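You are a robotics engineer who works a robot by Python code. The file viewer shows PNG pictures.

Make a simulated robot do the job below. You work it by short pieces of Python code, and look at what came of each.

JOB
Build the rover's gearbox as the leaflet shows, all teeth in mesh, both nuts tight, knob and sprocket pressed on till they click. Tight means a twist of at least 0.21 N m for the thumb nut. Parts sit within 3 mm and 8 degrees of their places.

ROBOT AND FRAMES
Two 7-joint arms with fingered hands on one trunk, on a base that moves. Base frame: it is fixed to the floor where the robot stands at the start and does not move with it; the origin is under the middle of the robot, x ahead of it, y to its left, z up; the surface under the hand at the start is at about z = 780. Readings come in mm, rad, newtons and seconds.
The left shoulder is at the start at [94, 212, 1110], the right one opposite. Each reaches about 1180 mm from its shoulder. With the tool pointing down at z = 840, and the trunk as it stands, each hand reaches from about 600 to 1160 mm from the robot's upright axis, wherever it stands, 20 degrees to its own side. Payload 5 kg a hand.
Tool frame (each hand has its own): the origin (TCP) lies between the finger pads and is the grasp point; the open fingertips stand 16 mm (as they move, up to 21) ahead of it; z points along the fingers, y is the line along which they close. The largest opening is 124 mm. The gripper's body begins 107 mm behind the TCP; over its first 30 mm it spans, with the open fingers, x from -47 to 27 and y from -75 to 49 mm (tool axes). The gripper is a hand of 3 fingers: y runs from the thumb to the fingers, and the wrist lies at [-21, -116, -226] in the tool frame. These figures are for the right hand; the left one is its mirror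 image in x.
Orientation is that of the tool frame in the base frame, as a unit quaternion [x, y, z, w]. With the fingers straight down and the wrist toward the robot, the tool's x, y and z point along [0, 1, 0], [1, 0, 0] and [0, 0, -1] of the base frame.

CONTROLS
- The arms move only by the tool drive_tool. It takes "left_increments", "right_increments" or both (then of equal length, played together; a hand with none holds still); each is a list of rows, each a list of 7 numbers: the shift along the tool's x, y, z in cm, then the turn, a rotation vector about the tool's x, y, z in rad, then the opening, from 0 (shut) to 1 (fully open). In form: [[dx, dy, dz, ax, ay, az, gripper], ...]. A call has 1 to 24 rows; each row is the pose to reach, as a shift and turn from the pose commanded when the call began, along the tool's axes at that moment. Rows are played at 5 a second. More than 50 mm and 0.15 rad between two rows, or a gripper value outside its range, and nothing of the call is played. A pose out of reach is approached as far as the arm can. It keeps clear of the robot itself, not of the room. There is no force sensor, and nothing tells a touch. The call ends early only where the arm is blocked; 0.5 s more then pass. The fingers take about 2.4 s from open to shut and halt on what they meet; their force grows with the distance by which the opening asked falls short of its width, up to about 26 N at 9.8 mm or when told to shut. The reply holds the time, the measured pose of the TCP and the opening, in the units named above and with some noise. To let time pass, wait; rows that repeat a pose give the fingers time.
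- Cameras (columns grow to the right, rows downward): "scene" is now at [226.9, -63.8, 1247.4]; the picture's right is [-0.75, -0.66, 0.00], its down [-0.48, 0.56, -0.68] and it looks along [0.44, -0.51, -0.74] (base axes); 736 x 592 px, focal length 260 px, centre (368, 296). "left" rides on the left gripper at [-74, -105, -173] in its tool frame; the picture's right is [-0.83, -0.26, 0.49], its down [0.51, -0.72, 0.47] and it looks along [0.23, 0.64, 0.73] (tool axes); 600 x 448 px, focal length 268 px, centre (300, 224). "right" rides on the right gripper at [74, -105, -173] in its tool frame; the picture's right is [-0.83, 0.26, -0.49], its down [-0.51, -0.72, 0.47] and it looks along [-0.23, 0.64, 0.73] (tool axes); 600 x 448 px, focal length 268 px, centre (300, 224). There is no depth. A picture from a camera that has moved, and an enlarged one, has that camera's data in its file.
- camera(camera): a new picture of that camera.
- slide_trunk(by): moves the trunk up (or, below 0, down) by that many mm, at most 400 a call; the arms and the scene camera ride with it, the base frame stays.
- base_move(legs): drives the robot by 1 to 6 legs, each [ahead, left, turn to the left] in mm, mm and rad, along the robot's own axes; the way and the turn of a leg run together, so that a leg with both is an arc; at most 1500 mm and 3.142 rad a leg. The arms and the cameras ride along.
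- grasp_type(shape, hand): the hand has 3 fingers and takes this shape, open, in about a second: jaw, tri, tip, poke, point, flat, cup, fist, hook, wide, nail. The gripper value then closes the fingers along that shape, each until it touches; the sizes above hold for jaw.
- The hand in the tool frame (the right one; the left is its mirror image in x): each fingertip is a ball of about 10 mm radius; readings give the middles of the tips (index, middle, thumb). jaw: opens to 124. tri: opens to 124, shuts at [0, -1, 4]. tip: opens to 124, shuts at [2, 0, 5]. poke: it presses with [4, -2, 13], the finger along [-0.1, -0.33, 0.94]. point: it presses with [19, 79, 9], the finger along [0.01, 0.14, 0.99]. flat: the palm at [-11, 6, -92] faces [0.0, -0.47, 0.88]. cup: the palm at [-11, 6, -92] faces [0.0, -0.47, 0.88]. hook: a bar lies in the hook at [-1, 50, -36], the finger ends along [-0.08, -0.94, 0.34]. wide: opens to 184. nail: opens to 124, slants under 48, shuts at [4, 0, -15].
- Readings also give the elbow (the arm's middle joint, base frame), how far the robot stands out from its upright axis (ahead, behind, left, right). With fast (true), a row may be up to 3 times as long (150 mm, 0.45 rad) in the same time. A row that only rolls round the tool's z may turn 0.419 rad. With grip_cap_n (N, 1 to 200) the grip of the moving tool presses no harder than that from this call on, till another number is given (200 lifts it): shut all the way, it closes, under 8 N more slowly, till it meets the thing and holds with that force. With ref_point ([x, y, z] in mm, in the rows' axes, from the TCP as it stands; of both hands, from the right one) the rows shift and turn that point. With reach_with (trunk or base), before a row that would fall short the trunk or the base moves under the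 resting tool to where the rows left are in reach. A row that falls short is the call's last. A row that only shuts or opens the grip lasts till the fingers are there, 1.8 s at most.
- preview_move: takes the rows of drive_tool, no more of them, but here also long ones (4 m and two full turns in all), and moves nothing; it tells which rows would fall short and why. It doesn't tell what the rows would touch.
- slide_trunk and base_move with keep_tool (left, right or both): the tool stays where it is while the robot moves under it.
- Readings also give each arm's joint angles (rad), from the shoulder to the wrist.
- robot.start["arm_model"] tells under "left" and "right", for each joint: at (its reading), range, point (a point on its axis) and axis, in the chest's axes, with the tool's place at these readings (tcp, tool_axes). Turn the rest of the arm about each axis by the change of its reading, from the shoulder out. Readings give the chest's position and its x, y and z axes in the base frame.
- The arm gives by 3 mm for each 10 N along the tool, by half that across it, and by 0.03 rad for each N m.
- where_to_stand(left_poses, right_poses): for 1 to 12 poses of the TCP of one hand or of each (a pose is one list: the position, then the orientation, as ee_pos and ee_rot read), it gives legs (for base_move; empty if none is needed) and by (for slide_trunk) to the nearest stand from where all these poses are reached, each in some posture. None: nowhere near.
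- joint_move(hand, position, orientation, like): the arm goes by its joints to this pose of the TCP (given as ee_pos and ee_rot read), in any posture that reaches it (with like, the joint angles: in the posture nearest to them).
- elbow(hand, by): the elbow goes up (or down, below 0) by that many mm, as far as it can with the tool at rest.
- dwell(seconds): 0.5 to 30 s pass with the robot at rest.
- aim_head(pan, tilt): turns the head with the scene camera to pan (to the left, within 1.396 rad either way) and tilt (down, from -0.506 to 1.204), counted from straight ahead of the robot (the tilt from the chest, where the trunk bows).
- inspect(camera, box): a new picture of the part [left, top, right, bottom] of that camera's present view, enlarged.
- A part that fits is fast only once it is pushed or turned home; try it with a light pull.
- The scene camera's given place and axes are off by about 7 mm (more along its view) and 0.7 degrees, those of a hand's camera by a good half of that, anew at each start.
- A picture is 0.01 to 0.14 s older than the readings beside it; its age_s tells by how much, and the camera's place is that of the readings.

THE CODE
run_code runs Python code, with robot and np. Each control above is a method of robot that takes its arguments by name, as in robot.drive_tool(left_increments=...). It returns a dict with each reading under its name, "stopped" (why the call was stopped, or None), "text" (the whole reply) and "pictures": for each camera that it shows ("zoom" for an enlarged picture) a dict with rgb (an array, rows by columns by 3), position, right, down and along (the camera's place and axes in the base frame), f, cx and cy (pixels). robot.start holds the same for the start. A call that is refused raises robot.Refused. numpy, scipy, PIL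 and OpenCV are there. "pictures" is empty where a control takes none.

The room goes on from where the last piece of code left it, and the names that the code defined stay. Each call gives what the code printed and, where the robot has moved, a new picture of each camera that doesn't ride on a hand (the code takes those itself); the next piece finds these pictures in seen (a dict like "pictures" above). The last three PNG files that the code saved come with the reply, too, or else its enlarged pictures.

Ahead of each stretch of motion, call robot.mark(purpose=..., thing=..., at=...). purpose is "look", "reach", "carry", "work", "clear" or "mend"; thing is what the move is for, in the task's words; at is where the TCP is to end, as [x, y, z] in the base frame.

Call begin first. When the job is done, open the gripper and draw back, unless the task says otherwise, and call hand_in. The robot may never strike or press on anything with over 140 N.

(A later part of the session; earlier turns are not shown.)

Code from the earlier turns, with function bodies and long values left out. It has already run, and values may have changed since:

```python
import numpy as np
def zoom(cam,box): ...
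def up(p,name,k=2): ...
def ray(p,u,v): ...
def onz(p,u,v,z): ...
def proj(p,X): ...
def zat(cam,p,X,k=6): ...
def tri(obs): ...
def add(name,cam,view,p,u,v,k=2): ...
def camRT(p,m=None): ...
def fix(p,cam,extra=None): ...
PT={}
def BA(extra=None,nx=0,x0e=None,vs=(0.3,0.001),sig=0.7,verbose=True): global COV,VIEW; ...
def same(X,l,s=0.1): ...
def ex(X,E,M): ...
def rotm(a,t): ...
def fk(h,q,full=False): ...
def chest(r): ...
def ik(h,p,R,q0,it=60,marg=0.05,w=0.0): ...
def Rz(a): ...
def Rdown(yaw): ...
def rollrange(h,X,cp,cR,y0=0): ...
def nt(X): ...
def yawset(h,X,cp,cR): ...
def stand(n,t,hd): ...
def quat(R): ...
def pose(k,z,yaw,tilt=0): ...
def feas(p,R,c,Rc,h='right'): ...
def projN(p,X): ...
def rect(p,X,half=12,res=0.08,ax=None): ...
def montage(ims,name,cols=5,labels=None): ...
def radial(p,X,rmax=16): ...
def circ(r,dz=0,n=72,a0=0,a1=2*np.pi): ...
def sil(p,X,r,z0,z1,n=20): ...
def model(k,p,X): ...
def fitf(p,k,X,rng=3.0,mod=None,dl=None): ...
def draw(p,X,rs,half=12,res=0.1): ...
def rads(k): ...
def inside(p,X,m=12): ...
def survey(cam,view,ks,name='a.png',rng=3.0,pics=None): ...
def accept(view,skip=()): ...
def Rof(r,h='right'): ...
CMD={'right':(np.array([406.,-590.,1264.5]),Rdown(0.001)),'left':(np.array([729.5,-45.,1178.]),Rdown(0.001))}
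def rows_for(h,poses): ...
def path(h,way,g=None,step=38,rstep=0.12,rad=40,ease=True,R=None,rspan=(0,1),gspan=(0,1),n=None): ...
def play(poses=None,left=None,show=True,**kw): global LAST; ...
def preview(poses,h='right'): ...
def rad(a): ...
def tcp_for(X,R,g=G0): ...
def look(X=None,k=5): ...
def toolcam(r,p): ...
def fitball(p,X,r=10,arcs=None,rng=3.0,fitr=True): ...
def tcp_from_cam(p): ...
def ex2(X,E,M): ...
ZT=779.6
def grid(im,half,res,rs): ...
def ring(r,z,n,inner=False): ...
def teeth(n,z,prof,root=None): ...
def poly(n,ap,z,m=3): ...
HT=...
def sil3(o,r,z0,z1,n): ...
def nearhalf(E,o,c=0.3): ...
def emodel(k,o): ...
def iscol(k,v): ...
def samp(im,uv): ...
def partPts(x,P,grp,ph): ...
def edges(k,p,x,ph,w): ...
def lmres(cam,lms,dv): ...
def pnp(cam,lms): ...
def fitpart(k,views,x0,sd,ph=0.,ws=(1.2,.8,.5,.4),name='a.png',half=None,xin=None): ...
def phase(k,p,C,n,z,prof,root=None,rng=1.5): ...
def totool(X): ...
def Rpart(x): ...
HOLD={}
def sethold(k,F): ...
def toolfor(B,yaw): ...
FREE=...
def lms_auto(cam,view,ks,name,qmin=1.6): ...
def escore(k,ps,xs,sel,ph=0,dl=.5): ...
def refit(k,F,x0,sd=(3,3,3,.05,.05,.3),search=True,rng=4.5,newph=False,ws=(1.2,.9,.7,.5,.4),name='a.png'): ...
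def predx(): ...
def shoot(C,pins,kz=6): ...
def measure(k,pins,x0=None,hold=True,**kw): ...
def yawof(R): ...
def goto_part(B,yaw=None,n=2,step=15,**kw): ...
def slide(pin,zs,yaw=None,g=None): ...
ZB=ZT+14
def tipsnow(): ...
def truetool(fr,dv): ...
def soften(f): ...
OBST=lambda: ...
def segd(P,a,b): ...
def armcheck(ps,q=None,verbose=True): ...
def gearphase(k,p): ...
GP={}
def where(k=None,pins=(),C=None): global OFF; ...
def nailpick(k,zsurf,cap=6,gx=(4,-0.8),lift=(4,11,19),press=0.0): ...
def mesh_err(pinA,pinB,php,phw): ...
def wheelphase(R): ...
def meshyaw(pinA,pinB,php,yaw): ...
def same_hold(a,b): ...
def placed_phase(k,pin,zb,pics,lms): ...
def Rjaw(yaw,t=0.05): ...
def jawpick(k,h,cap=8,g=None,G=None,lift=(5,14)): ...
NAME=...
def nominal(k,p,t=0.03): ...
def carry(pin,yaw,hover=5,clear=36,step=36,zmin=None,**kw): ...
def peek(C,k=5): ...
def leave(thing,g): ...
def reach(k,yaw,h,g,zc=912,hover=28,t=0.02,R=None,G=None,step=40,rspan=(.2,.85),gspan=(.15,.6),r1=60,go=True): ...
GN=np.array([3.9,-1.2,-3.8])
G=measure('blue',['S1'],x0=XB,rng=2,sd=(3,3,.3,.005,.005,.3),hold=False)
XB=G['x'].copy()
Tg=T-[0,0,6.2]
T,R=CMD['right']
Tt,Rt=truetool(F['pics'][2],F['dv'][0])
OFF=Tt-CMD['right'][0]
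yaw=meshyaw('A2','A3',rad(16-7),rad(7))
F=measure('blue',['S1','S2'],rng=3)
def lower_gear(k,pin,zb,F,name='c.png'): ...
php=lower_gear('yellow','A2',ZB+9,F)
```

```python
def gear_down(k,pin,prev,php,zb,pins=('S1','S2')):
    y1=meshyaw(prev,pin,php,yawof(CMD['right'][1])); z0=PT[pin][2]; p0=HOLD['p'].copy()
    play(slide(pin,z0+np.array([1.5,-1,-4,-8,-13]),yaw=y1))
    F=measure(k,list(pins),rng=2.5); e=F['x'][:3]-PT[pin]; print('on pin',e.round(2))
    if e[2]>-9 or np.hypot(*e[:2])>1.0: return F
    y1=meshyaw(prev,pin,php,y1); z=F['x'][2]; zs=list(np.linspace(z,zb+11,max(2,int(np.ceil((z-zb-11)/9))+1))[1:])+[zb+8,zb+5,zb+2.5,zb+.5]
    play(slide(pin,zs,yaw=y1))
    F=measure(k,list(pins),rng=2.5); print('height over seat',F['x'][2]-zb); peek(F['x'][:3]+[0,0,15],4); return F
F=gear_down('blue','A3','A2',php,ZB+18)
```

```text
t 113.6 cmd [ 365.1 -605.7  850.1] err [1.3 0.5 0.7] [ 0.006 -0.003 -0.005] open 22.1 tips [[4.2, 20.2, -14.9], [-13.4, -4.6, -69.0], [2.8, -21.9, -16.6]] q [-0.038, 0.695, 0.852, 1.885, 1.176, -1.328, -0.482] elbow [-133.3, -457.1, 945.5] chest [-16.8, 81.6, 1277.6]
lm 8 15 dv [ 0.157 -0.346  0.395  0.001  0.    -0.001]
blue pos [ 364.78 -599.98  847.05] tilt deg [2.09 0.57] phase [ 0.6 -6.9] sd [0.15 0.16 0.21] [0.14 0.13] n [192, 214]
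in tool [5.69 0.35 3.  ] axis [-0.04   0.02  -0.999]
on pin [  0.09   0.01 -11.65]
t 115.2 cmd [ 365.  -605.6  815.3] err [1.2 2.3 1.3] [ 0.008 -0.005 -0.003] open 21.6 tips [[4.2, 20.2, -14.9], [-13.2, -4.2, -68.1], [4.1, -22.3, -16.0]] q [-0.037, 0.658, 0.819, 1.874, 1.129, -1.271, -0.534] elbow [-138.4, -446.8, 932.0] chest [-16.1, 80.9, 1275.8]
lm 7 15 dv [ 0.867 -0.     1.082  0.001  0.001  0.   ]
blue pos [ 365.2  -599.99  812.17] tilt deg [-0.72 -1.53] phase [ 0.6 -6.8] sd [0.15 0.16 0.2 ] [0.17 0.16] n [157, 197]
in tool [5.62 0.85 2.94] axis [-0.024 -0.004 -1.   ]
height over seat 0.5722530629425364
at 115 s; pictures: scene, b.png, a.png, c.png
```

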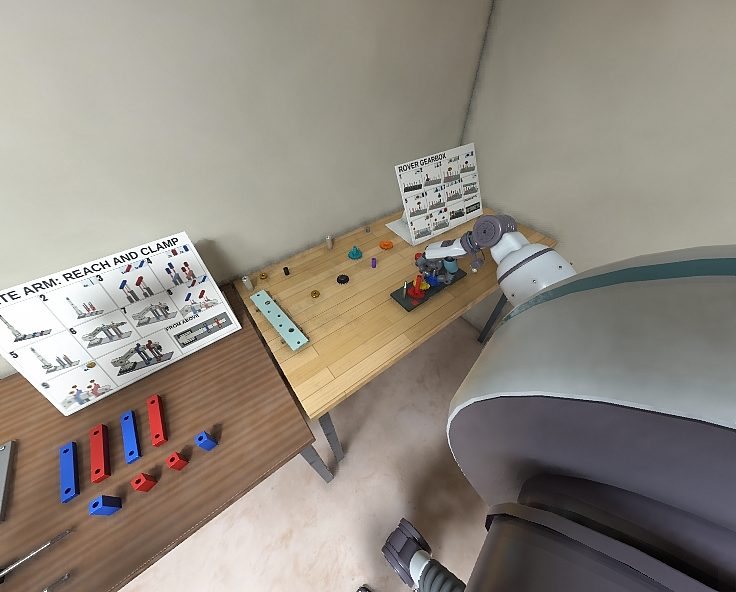

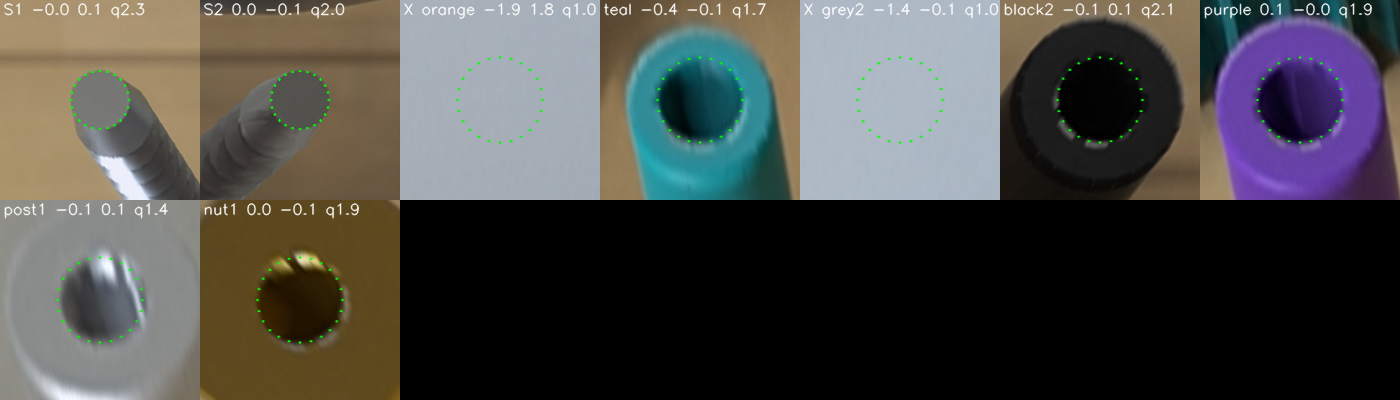

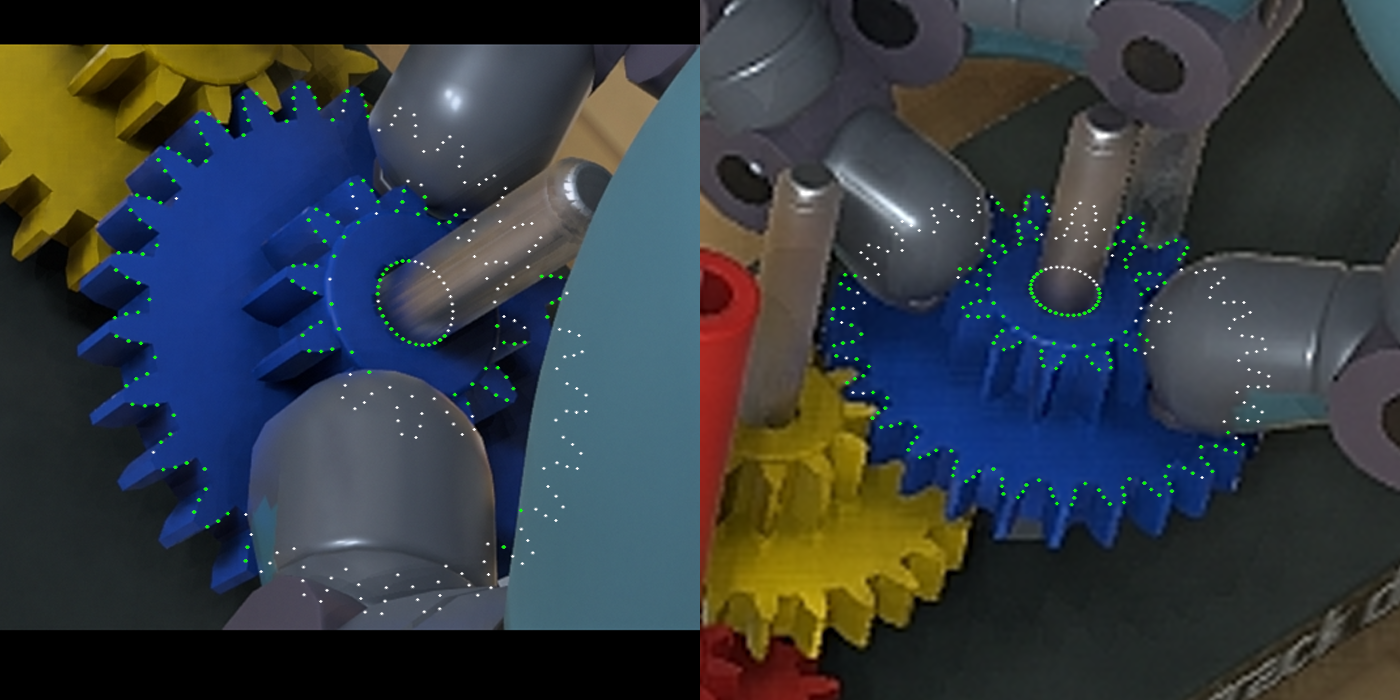

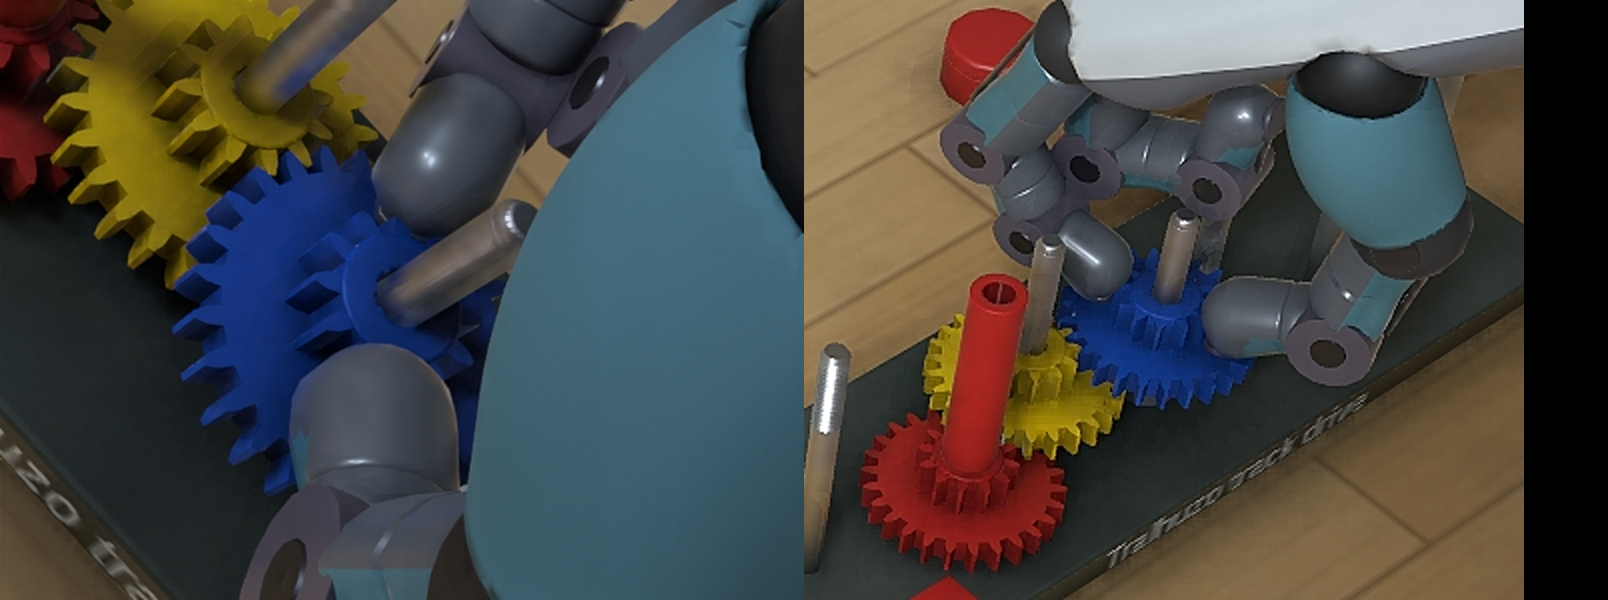

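```python
if 'blue' in FREE: FREE.remove('blue')
leave('blue gear',29)
bad=reach('black2',rad(10),11,24,zc=893,hover=26,t=0.03,G=GN,step=32,r1=35,rspan=(.3,.8),gspan=(.3,.6))
if bad is None: Tt,Rt=where('black2',['S1','S2','A5'])
```

```text
arm clearance (32, 0) end elbow [ -18. -520.  987.] q [ 0.25  0.9   0.63  1.24  1.33 -1.22 -0.89]
t 119.5 cmd [ 435.8 -764.4  810.8] err [3.5 0.7 1.2] [-0.001 -0.003 -0.006] open 24.2 tips [[4.3, 21.2, -14.9], [-13.4, -4.0, -57.3], [2.7, -22.7, -16.5]] q [0.243, 0.918, 0.66, 1.279, 1.328, -1.244, -0.848] elbow [-18.9, -523.7, 995.7] chest [-16.0, 80.7, 1276.1]
lm 8 true-cmd [2.07 0.86 1.89] [ 0.0002 -0.0015 -0.0019] part top in tool [ 4.9 -3.1  5.9]
at 120 s; pictures: scene, b.png, a.png
```

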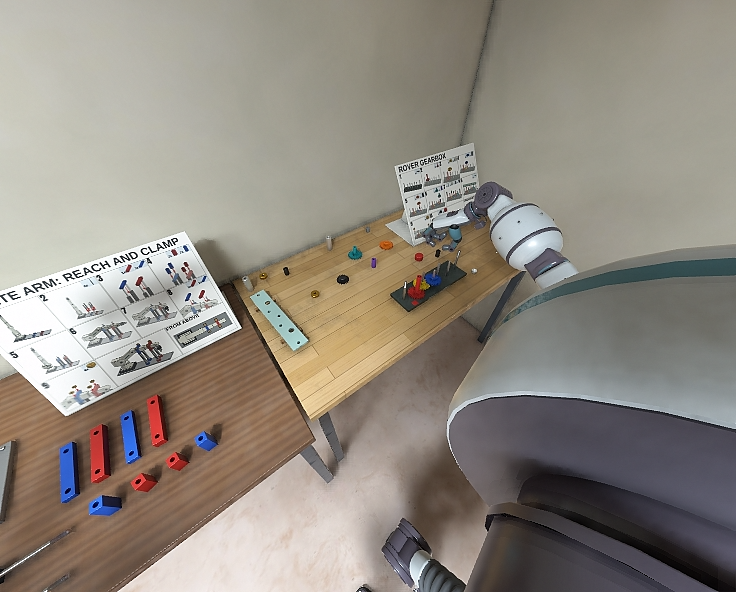

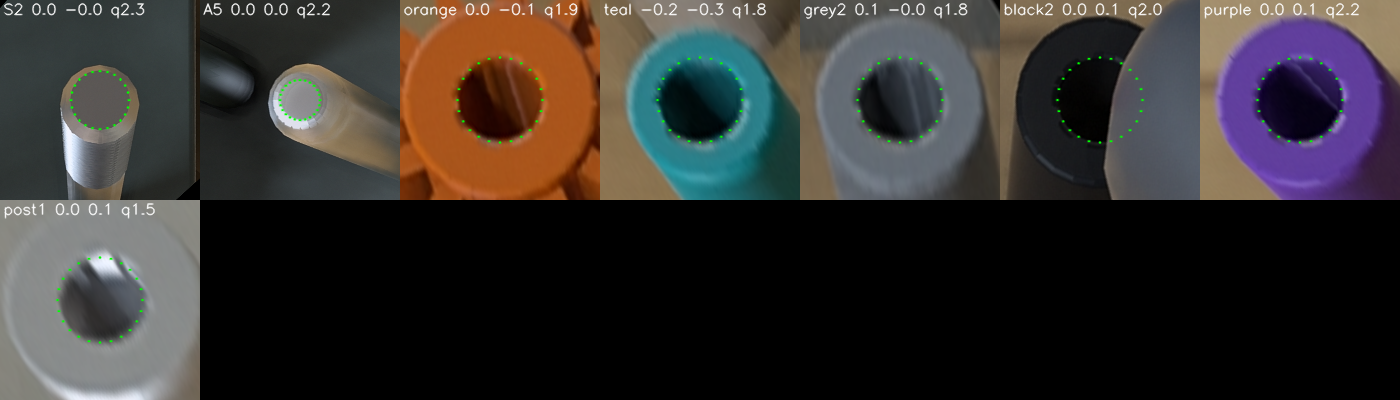

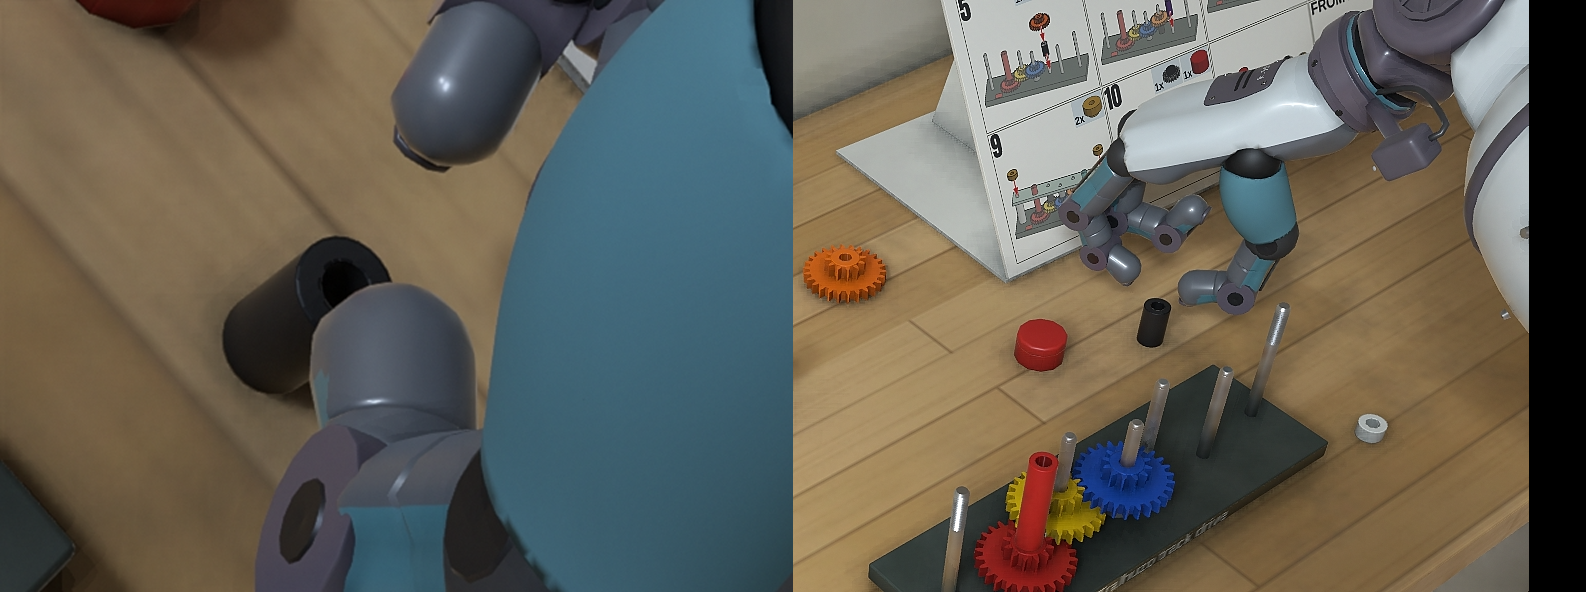

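```python
def pinch(k,h,cap=7,wait=2,G=None):
    T,R=CMD['right']; G=GN if G is None else np.array(G,float)
    Tg=tcp_for(np.r_[PT[k][:2],ZT+h],R,G)-OFF
    robot.mark(purpose='reach',thing=NAME[k],at=Tg.tolist())
    ps=path('right',[Tg+[0,0,(T[2]-Tg[2])*.7],Tg],step=12,rad=6)
    r=play(ps+[(Tg,R,0.0)]*(1+wait),grip_cap_n=cap)
    if k in FREE: FREE.remove(k)
    HOLD.clear(); HOLD.update(k=k,ph=0.); return Tg,r
Tg,r=pinch('black2',11)
F=measure('black2',['S2','A5'],x0=np.r_[PT['black2'][:2],ZT,0,0,0],rng=2.5,sd=(3,3,.5,.04,.04,.01))
```

```text
t 122.1 cmd [ 434.1 -763.7  784.9] err [1.6 1.2 0.8] [-0.001 -0.003 -0.006] open 10.5 tips [[5.9, 14.1, -13.8], [-13.5, -4.5, -66.3], [2.1, -18.3, -17.4]] q [0.248, 0.895, 0.642, 1.257, 1.323, -1.216, -0.88] elbow [-20.8, -520.3, 984.4] chest [-16.2, 80.9, 1276.1]
lm 6 14 dv [ 0.325  0.756  1.452 -0.     0.    -0.001]
black2 pos [ 433.7  -759.69  779.78] tilt deg [-0.12  0.97] phase [0. 0.] sd [0.17 0.18 0.2 ] [0.18 0.23] n [100, 112]
in tool [4.   0.17 5.17] axis [-0.001  0.047 -0.999]
at 122 s; pictures: scene, b.png, a.png
```

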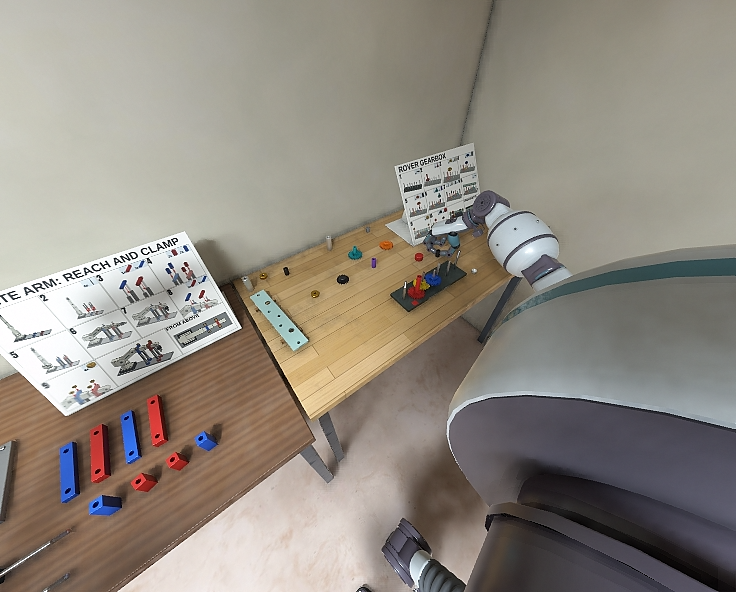

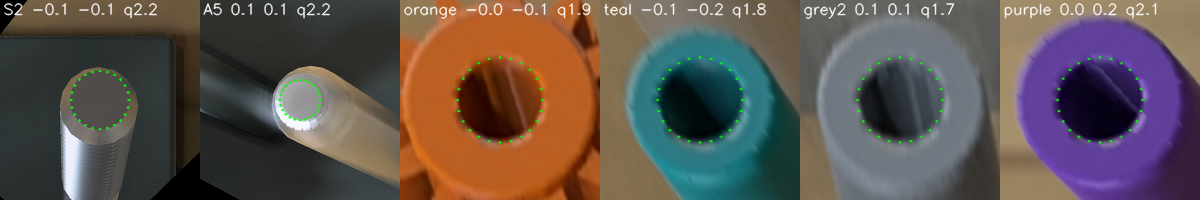

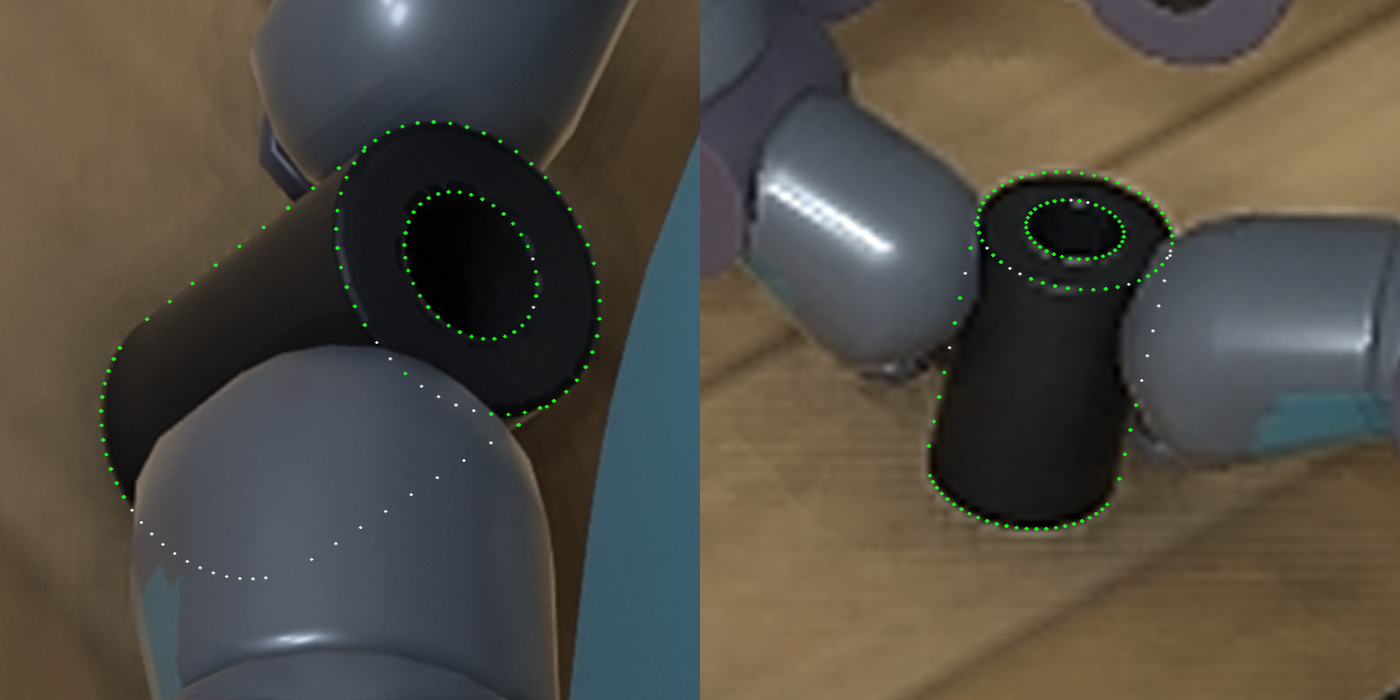

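```python
HOLD['p']+=[0,0,1]
r=carry('A4',rad(0),hover=5,clear=28,r0=30,step=32,rspan=(.35,.85))
F=measure('black2',['S1','S2','A2'],rng=3,sd=(3,3,1.5,.06,.06,.01)); print(F['x'][:3]-PT['A4'])
```

```text
arm clearance (51, 0) end elbow [-127. -466.  950.] q [-0.02  0.72  0.89  1.85  1.14 -1.31 -0.41]
t 124.8 cmd [ 370.6 -642.1  869.9] err [-1.5  0.9  1.9] [ 0.002 -0.005  0.   ] open 10.5 tips [[4.6, 14.0, -14.3], [-13.2, -3.6, -67.5], [1.6, -18.6, -16.1]] q [-0.021, 0.714, 0.897, 1.855, 1.145, -1.311, -0.407] elbow [-124.0, -465.6, 947.5] chest [-16.1, 80.8, 1276.1]
lm 10 15 dv [ 1.606  0.986  0.414  0.002 -0.001 -0.   ]
black2 pos [ 369.78 -639.19  864.02] tilt deg [ 0.02 -1.02] phase [-10.   0.] sd [0.19 0.15 0.22] [0.17 0.25] n [95, 115]
in tool [ 2.86 -1.08  5.8 ] axis [-0.001  0.029 -1.   ]
[-1.27404157 -1.13282588  5.31693575]
at 125 s; pictures: scene, b.png, a.png
```

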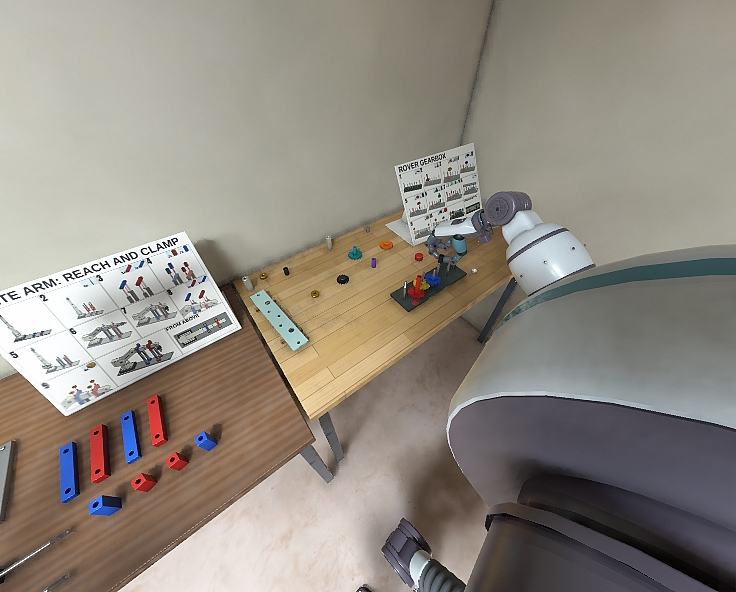

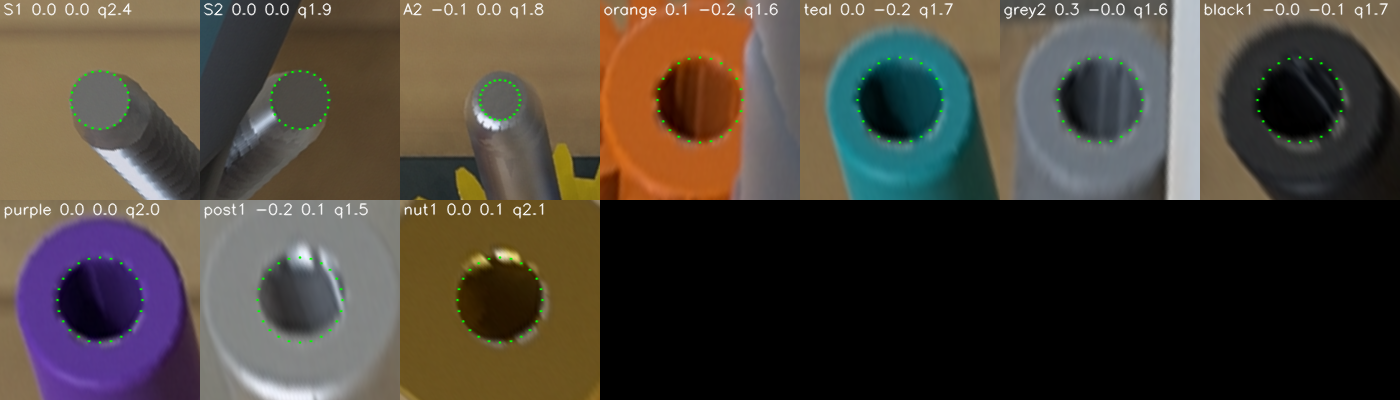

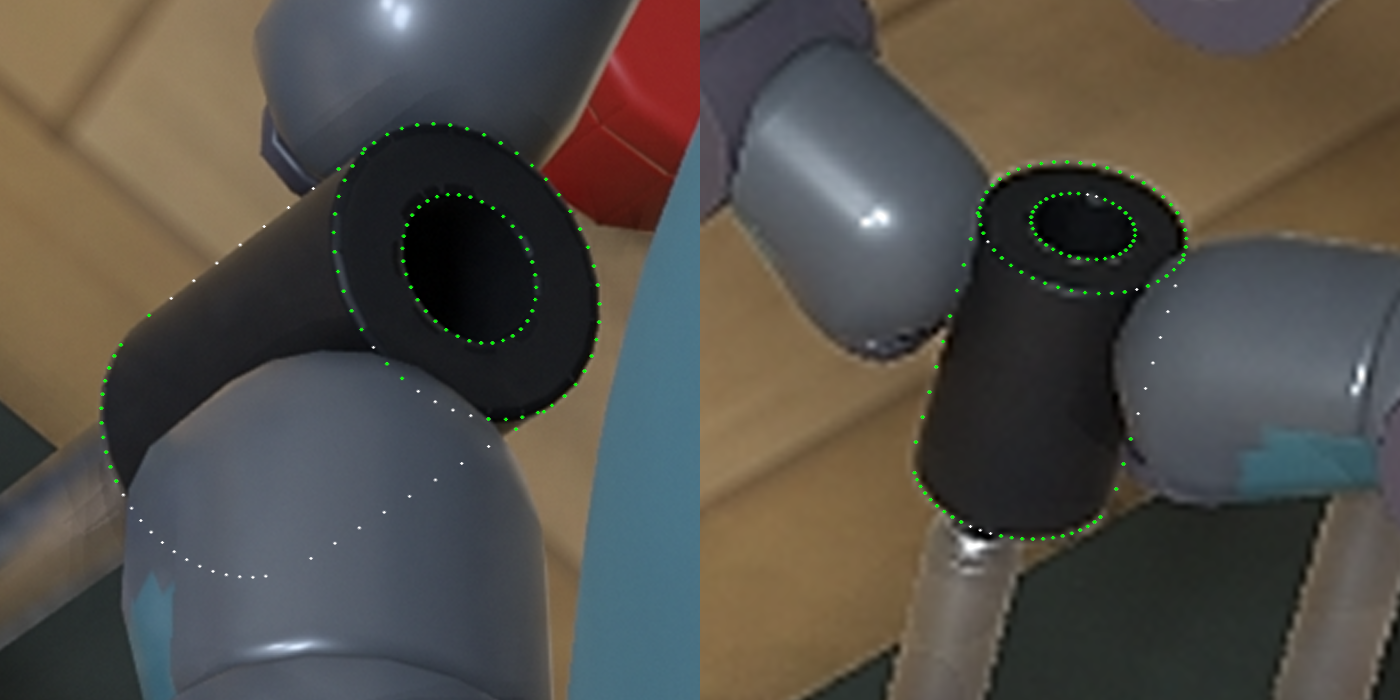

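```python
def thread(k,pin,F,depth,pins=('S1','S2'),sd=(2,2,1.5,.05,.05,.01),tol=1.1):
    z0=PT[pin][2]; e=F['x'][:3]-PT[pin]
    if np.hypot(*e[:2])>tol or np.hypot(*F['x'][3:5])>rad(2.5):
        play(slide(pin,z0+np.array([(e[2]+2)/2,2.0])))
        F=measure(k,list(pins),rng=2,sd=sd); e=F['x'][:3]-PT[pin]; print('at tip',e.round(2))
        if np.hypot(*e[:2])>1.6: return F
        zs=[0.5,-1.5,-4.5,-9]
    else: zs=[2,-.5,-3.5,-9]
    zs+=list(np.linspace(-9,-depth,int(np.ceil((depth-9)/8))+1)[1:])
    play(slide(pin,z0+np.array(zs))); peek(np.r_[PT[pin][:2],z0-depth+HT[k]*.6]); return None
bad=thread('black2','A4',F,33)
```

```text
t 125.6 cmd [ 372.  -640.9  866.5] err [-0.1  1.9  0.1] [ 0.004 -0.008  0.   ] open 10.5 tips [[4.6, 14.0, -14.3], [-12.8, -3.3, -65.7], [1.6, -18.6, -16.1]] q [-0.017, 0.717, 0.883, 1.85, 1.136, -1.312, -0.398] elbow [-125.5, -465.3, 949.1] chest [-16.3, 81.0, 1276.1]
lm 8 15 dv [-0.043 -0.783  2.338  0.    -0.     0.001]
black2 pos [ 371.45 -637.55  860.04] tilt deg [-0.02 -1.67] phase [-10.   0.] sd [0.19 0.17 0.22] [0.18 0.27] n [94, 113]
in tool [ 3.37 -0.7   6.47] axis [-0.001 -0.    -1.   ]
at tip [0.4  0.51 1.33]
t 127.5 cmd [ 371.8 -641.4  832.2] err [1.6 1.8 0.6] [-0.001 -0.007 -0.   ] open 10.5 tips [[5.6, 14.3, -15.5], [-12.8, -3.3, -65.7], [1.7, -17.9, -15.7]] q [-0.017, 0.709, 0.833, 1.815, 1.107, -1.279, -0.415] elbow [-125.2, -461.9, 945.5] chest [-16.2, 80.9, 1276.1]
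at 127 s; pictures: scene, b.png, a.png, c.png
```

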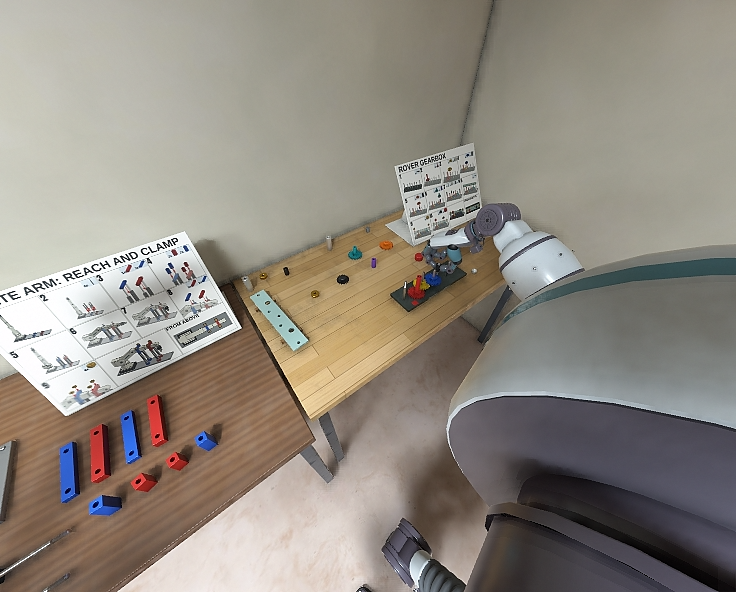

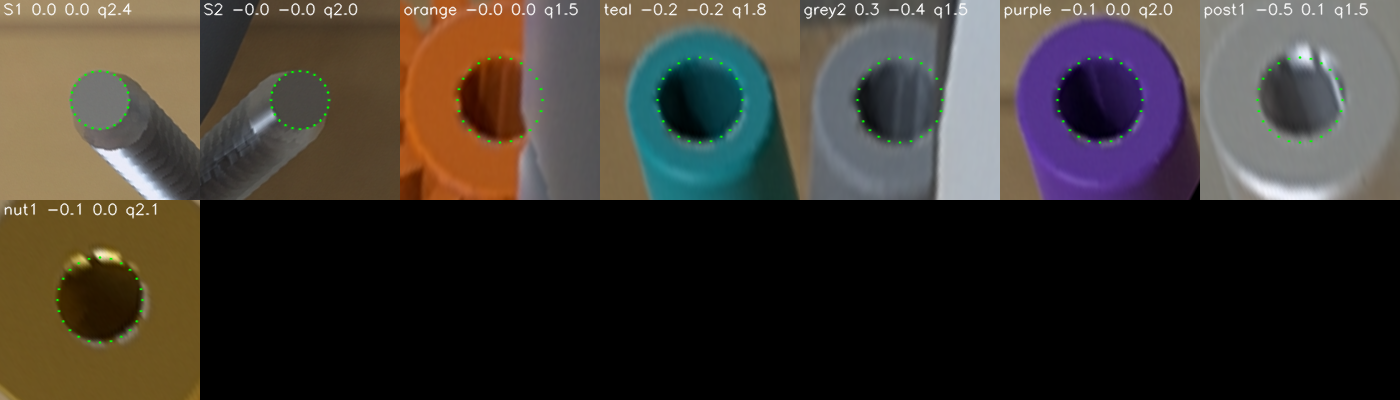

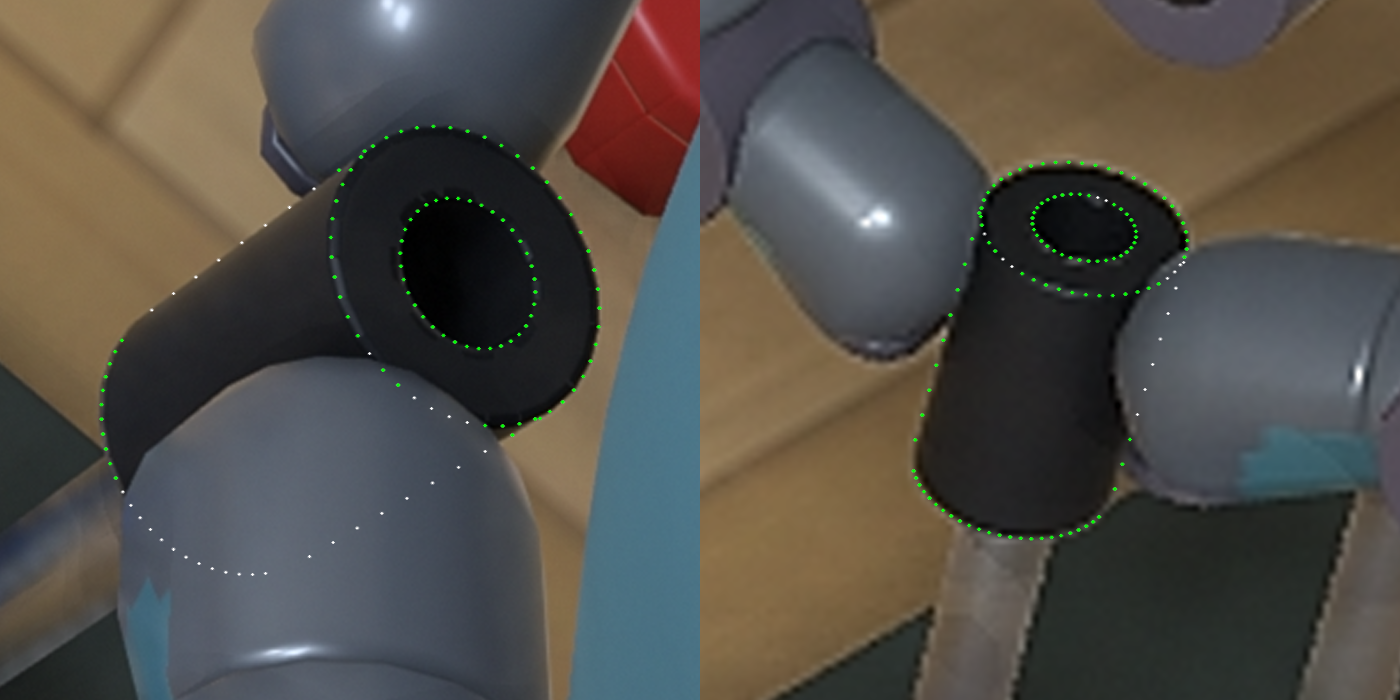

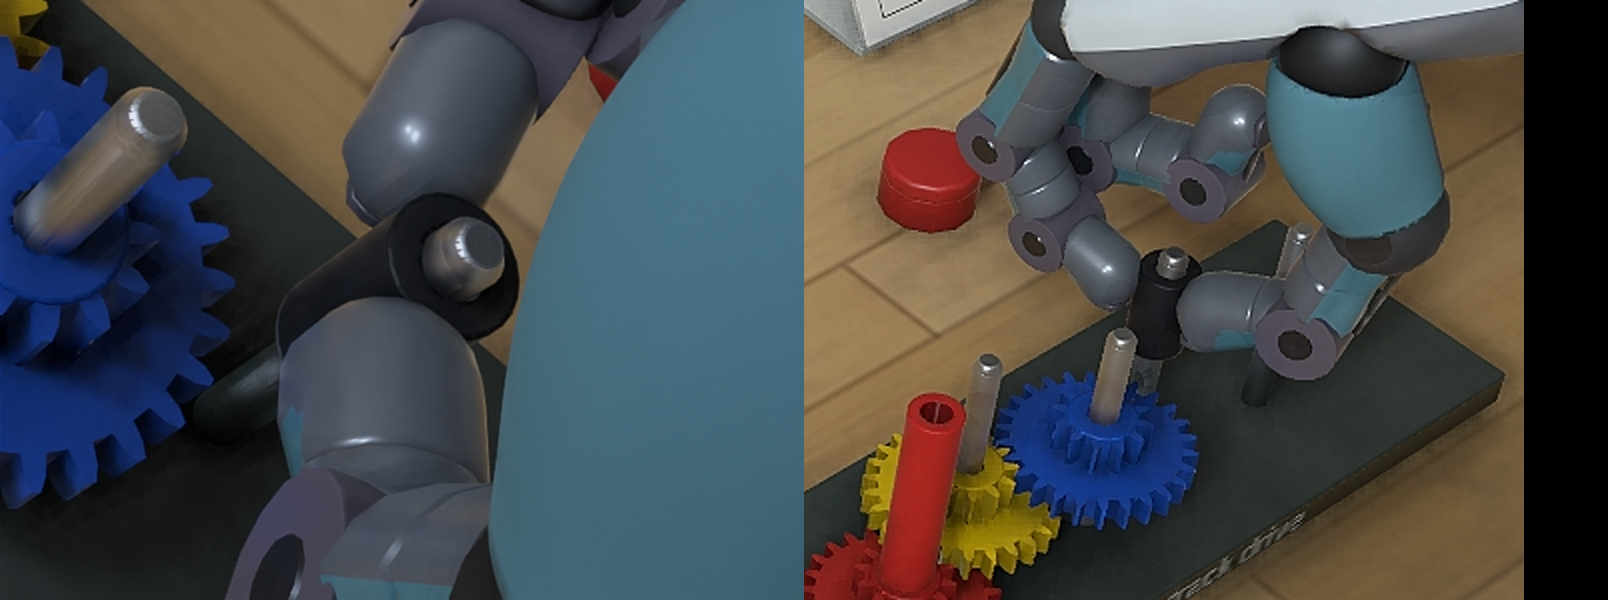

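```python
leave('black spacer',21)
bad=reach('orange',GP['orange'][1]-rad(15),8,28,zc=888,hover=7,t=0.04,G=GN,step=36,r1=45,rspan=(.25,.8),gspan=(.2,.5))
if bad is None: Tt,Rt=where('orange',['S1','S2','A5'])
```

```text
arm clearance (31, 14) end elbow [ 106. -507.  989.] q [ 0.67  0.89  0.17  1.17  1.09 -1.04 -0.49]
t 132.3 cmd [ 625.  -687.8  788.9] err [2.8 0.5 2.3] [-0.002 -0.007  0.006] open 27.8 tips [[4.3, 23.5, -14.5], [-13.7, -3.9, -57.3], [2.6, -24.0, -16.2]] q [0.674, 0.887, 0.188, 1.176, 1.08, -1.058, -0.489] elbow [105.8, -505.2, 985.6] chest [-16.1, 80.8, 1276.1]
lm 4 true-cmd [2.43 1.27 2.88] [ 0.0009 -0.0039  0.0061] part top in tool [ 4.3 -3.2 -6.1]
at 132 s; pictures: scene, b.png, a.png
```

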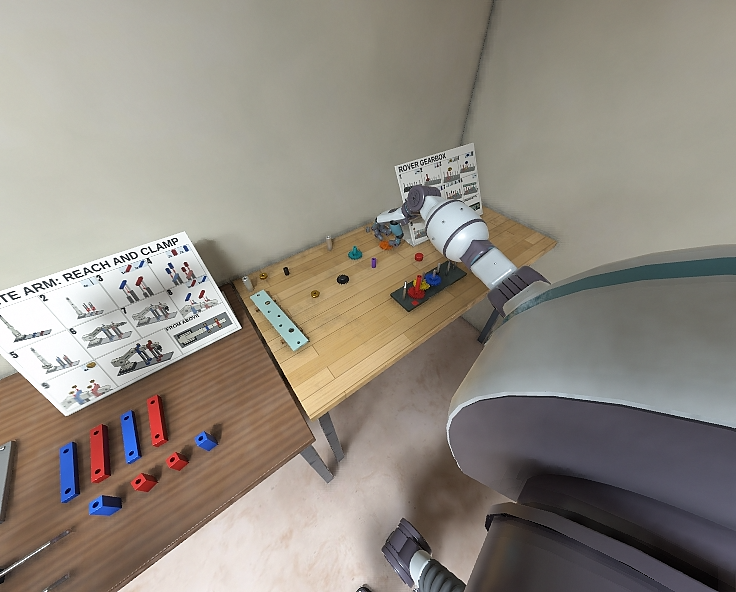

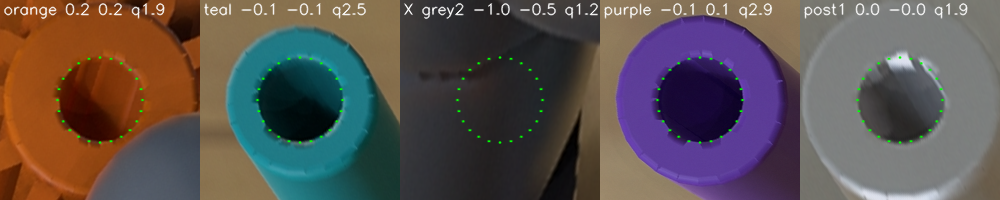

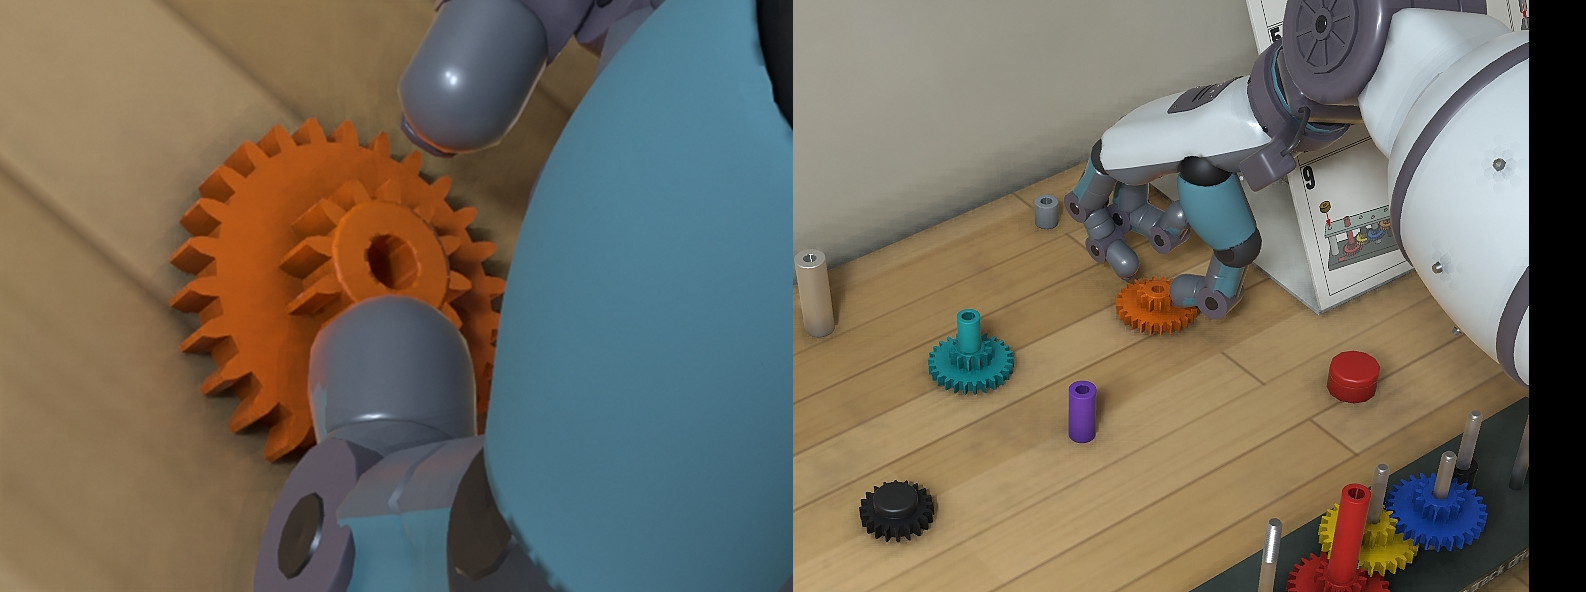

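```python
Tg,r=pinch('orange',7.6,cap=5); R=CMD['right'][1]
robot.mark(purpose='carry',thing='orange gear',at=np.r_[PT['A4'][:2],825].tolist())
if r['right_opening']<25:
    r=play([(Tg+[0,0,z],R,0.0) for z in (3,8,14)])
    F=measure('orange',[],x0=np.r_[PT['orange'][:2],ZT+13,0,0,GP['orange'][0]],rng=3)
    Tt,Rt=truetool(F['pics'][2],F['dv'][0]); OFF=Tt-CMD['right'][0]; print(OFF,((F['x'][:3]-Tt)@Rt).round(1))
```

```text
t 133.9 cmd [ 622.9 -687.4  780.6] err [1.8 1.5 2.6] [-0.002 -0.007  0.006] open 23.0 tips [[5.4, 19.8, -15.5], [-13.3, -3.8, -66.9], [3.0, -21.9, -16.8]] q [0.66, 0.881, 0.194, 1.178, 1.08, -1.047, -0.494] elbow [105.5, -503.6, 982.8] chest [-16.3, 81.0, 1276.1]
t 134.9 cmd [ 622.9 -687.4  794.6] err [1.3 3.  2.6] [-0.002 -0.007  0.006] open 22.7 tips [[5.4, 19.8, -15.5], [-13.0, -2.9, -68.7], [3.0, -21.9, -16.8]] q [0.656, 0.892, 0.197, 1.199, 1.08, -1.063, -0.475] elbow [103.7, -508.4, 988.4] chest [-16.2, 80.9, 1276.1]
lm 3 12 dv [-0.299  1.585  0.957 -0.    -0.001 -0.003]
orange pos [ 623.58 -680.83  793.16] tilt deg [ 0.45 -0.74] phase [10.7  7. ] sd [0.23 0.23 0.25] [0.17 0.14] n [200, 201]
in tool [6.61 0.64 1.44] axis [-0.008  0.027 -1.   ]
[0.77640056 2.62951225 2.71389827] [ 4.  -0.2  4.1]
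at 135 s; pictures: scene, b.png, a.png
```

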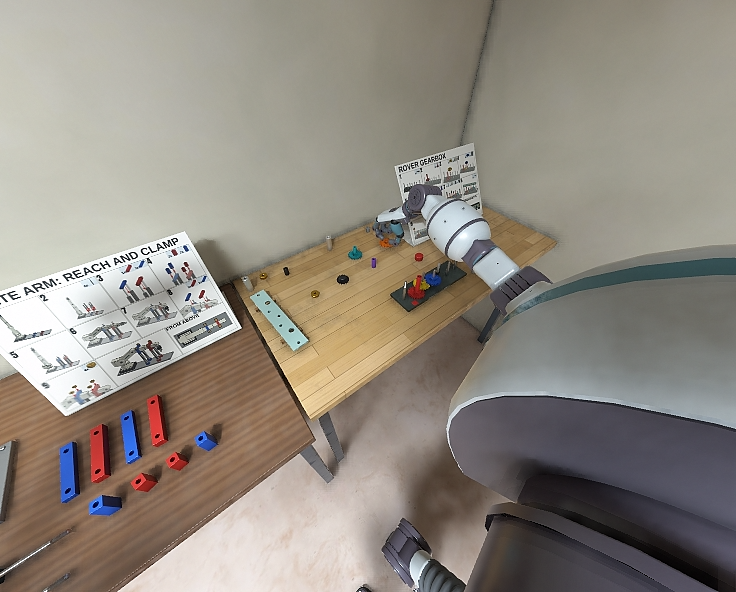

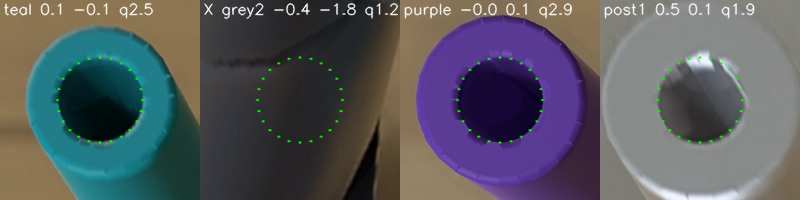

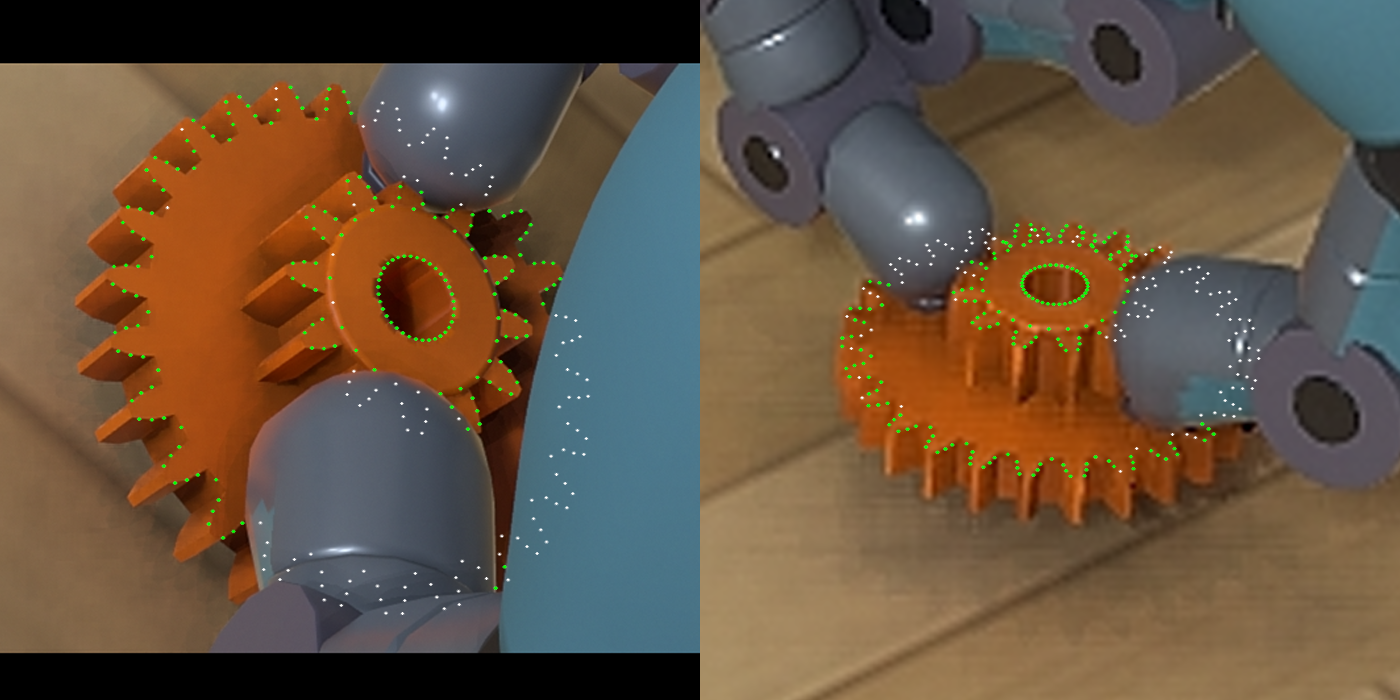

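```python
def typical(F,yaw,off=(0.6,1.6,0.8)):
    Tt,Rt=truetool(F['pics'][2],F['dv'][0]); HOLD['p']=(F['x'][:3]-Tt)@Rt+np.array(off)@Rdown(yaw)
typical(F,0)
yaw=meshyaw('A3','A4',rad(-6.2),rad(-3)); print(np.degrees(yaw))
r=carry('A4',yaw,hover=5,clear=28,r0=55)
F=measure('orange',['S1','S2','A2'],rng=3); print(F['x'][:3]-PT['A4'])
php=lower_gear('blue','A3',ZB+18,F); print('mesh err',np.degrees(mesh_err('A3','A4',php,F['x'][5])))
```

```text
-7.863794968618676
arm clearance (41, 1) end elbow [-136. -467.  955.] q [-0.05  0.72  0.88  1.89  1.04 -1.27 -0.23]
t 138.6 cmd [ 369.8 -643.5  867.1] err [ 2.   0.7 -0.2] [ 0.002 -0.006  0.003] open 20.5 tips [[5.0, 20.5, -13.9], [-13.0, -2.9, -68.7], [3.0, -21.9, -16.8]] q [-0.028, 0.703, 0.878, 1.887, 1.033, -1.292, -0.251] elbow [-128.0, -462.1, 946.1] chest [-16.0, 81.1, 1275.5]
lm 9 14 dv [ 0.669  0.518  0.005 -0.     0.002 -0.001]
orange pos [ 368.15 -636.71  861.35] tilt deg [-1.25 -0.65] phase [3.9 9.7] sd [0.18 0.2  0.32] [0.24 0.22] n [107, 116]
in tool [ 6.54 -2.76  5.58] axis [ 0.012  0.013 -1.   ]
[-2.90351852  1.34723035  2.64269373]
[(np.float64(0.6), 8.4, np.float64(22.5), 6.0), (np.float64(0.6), 5.2, np.float64(23.8), 4.0)]
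blue pos [ 364.85 -599.67  811.79] tilt deg [-0.12 -0.12] phase [ 0.6 23.2] sd [0.09 0.1  0.18] [0.11 0.1 ] n [275, 269]
mesh err 1.0079883569301806
at 139 s; pictures: scene, b.png, a.png, c.png
```

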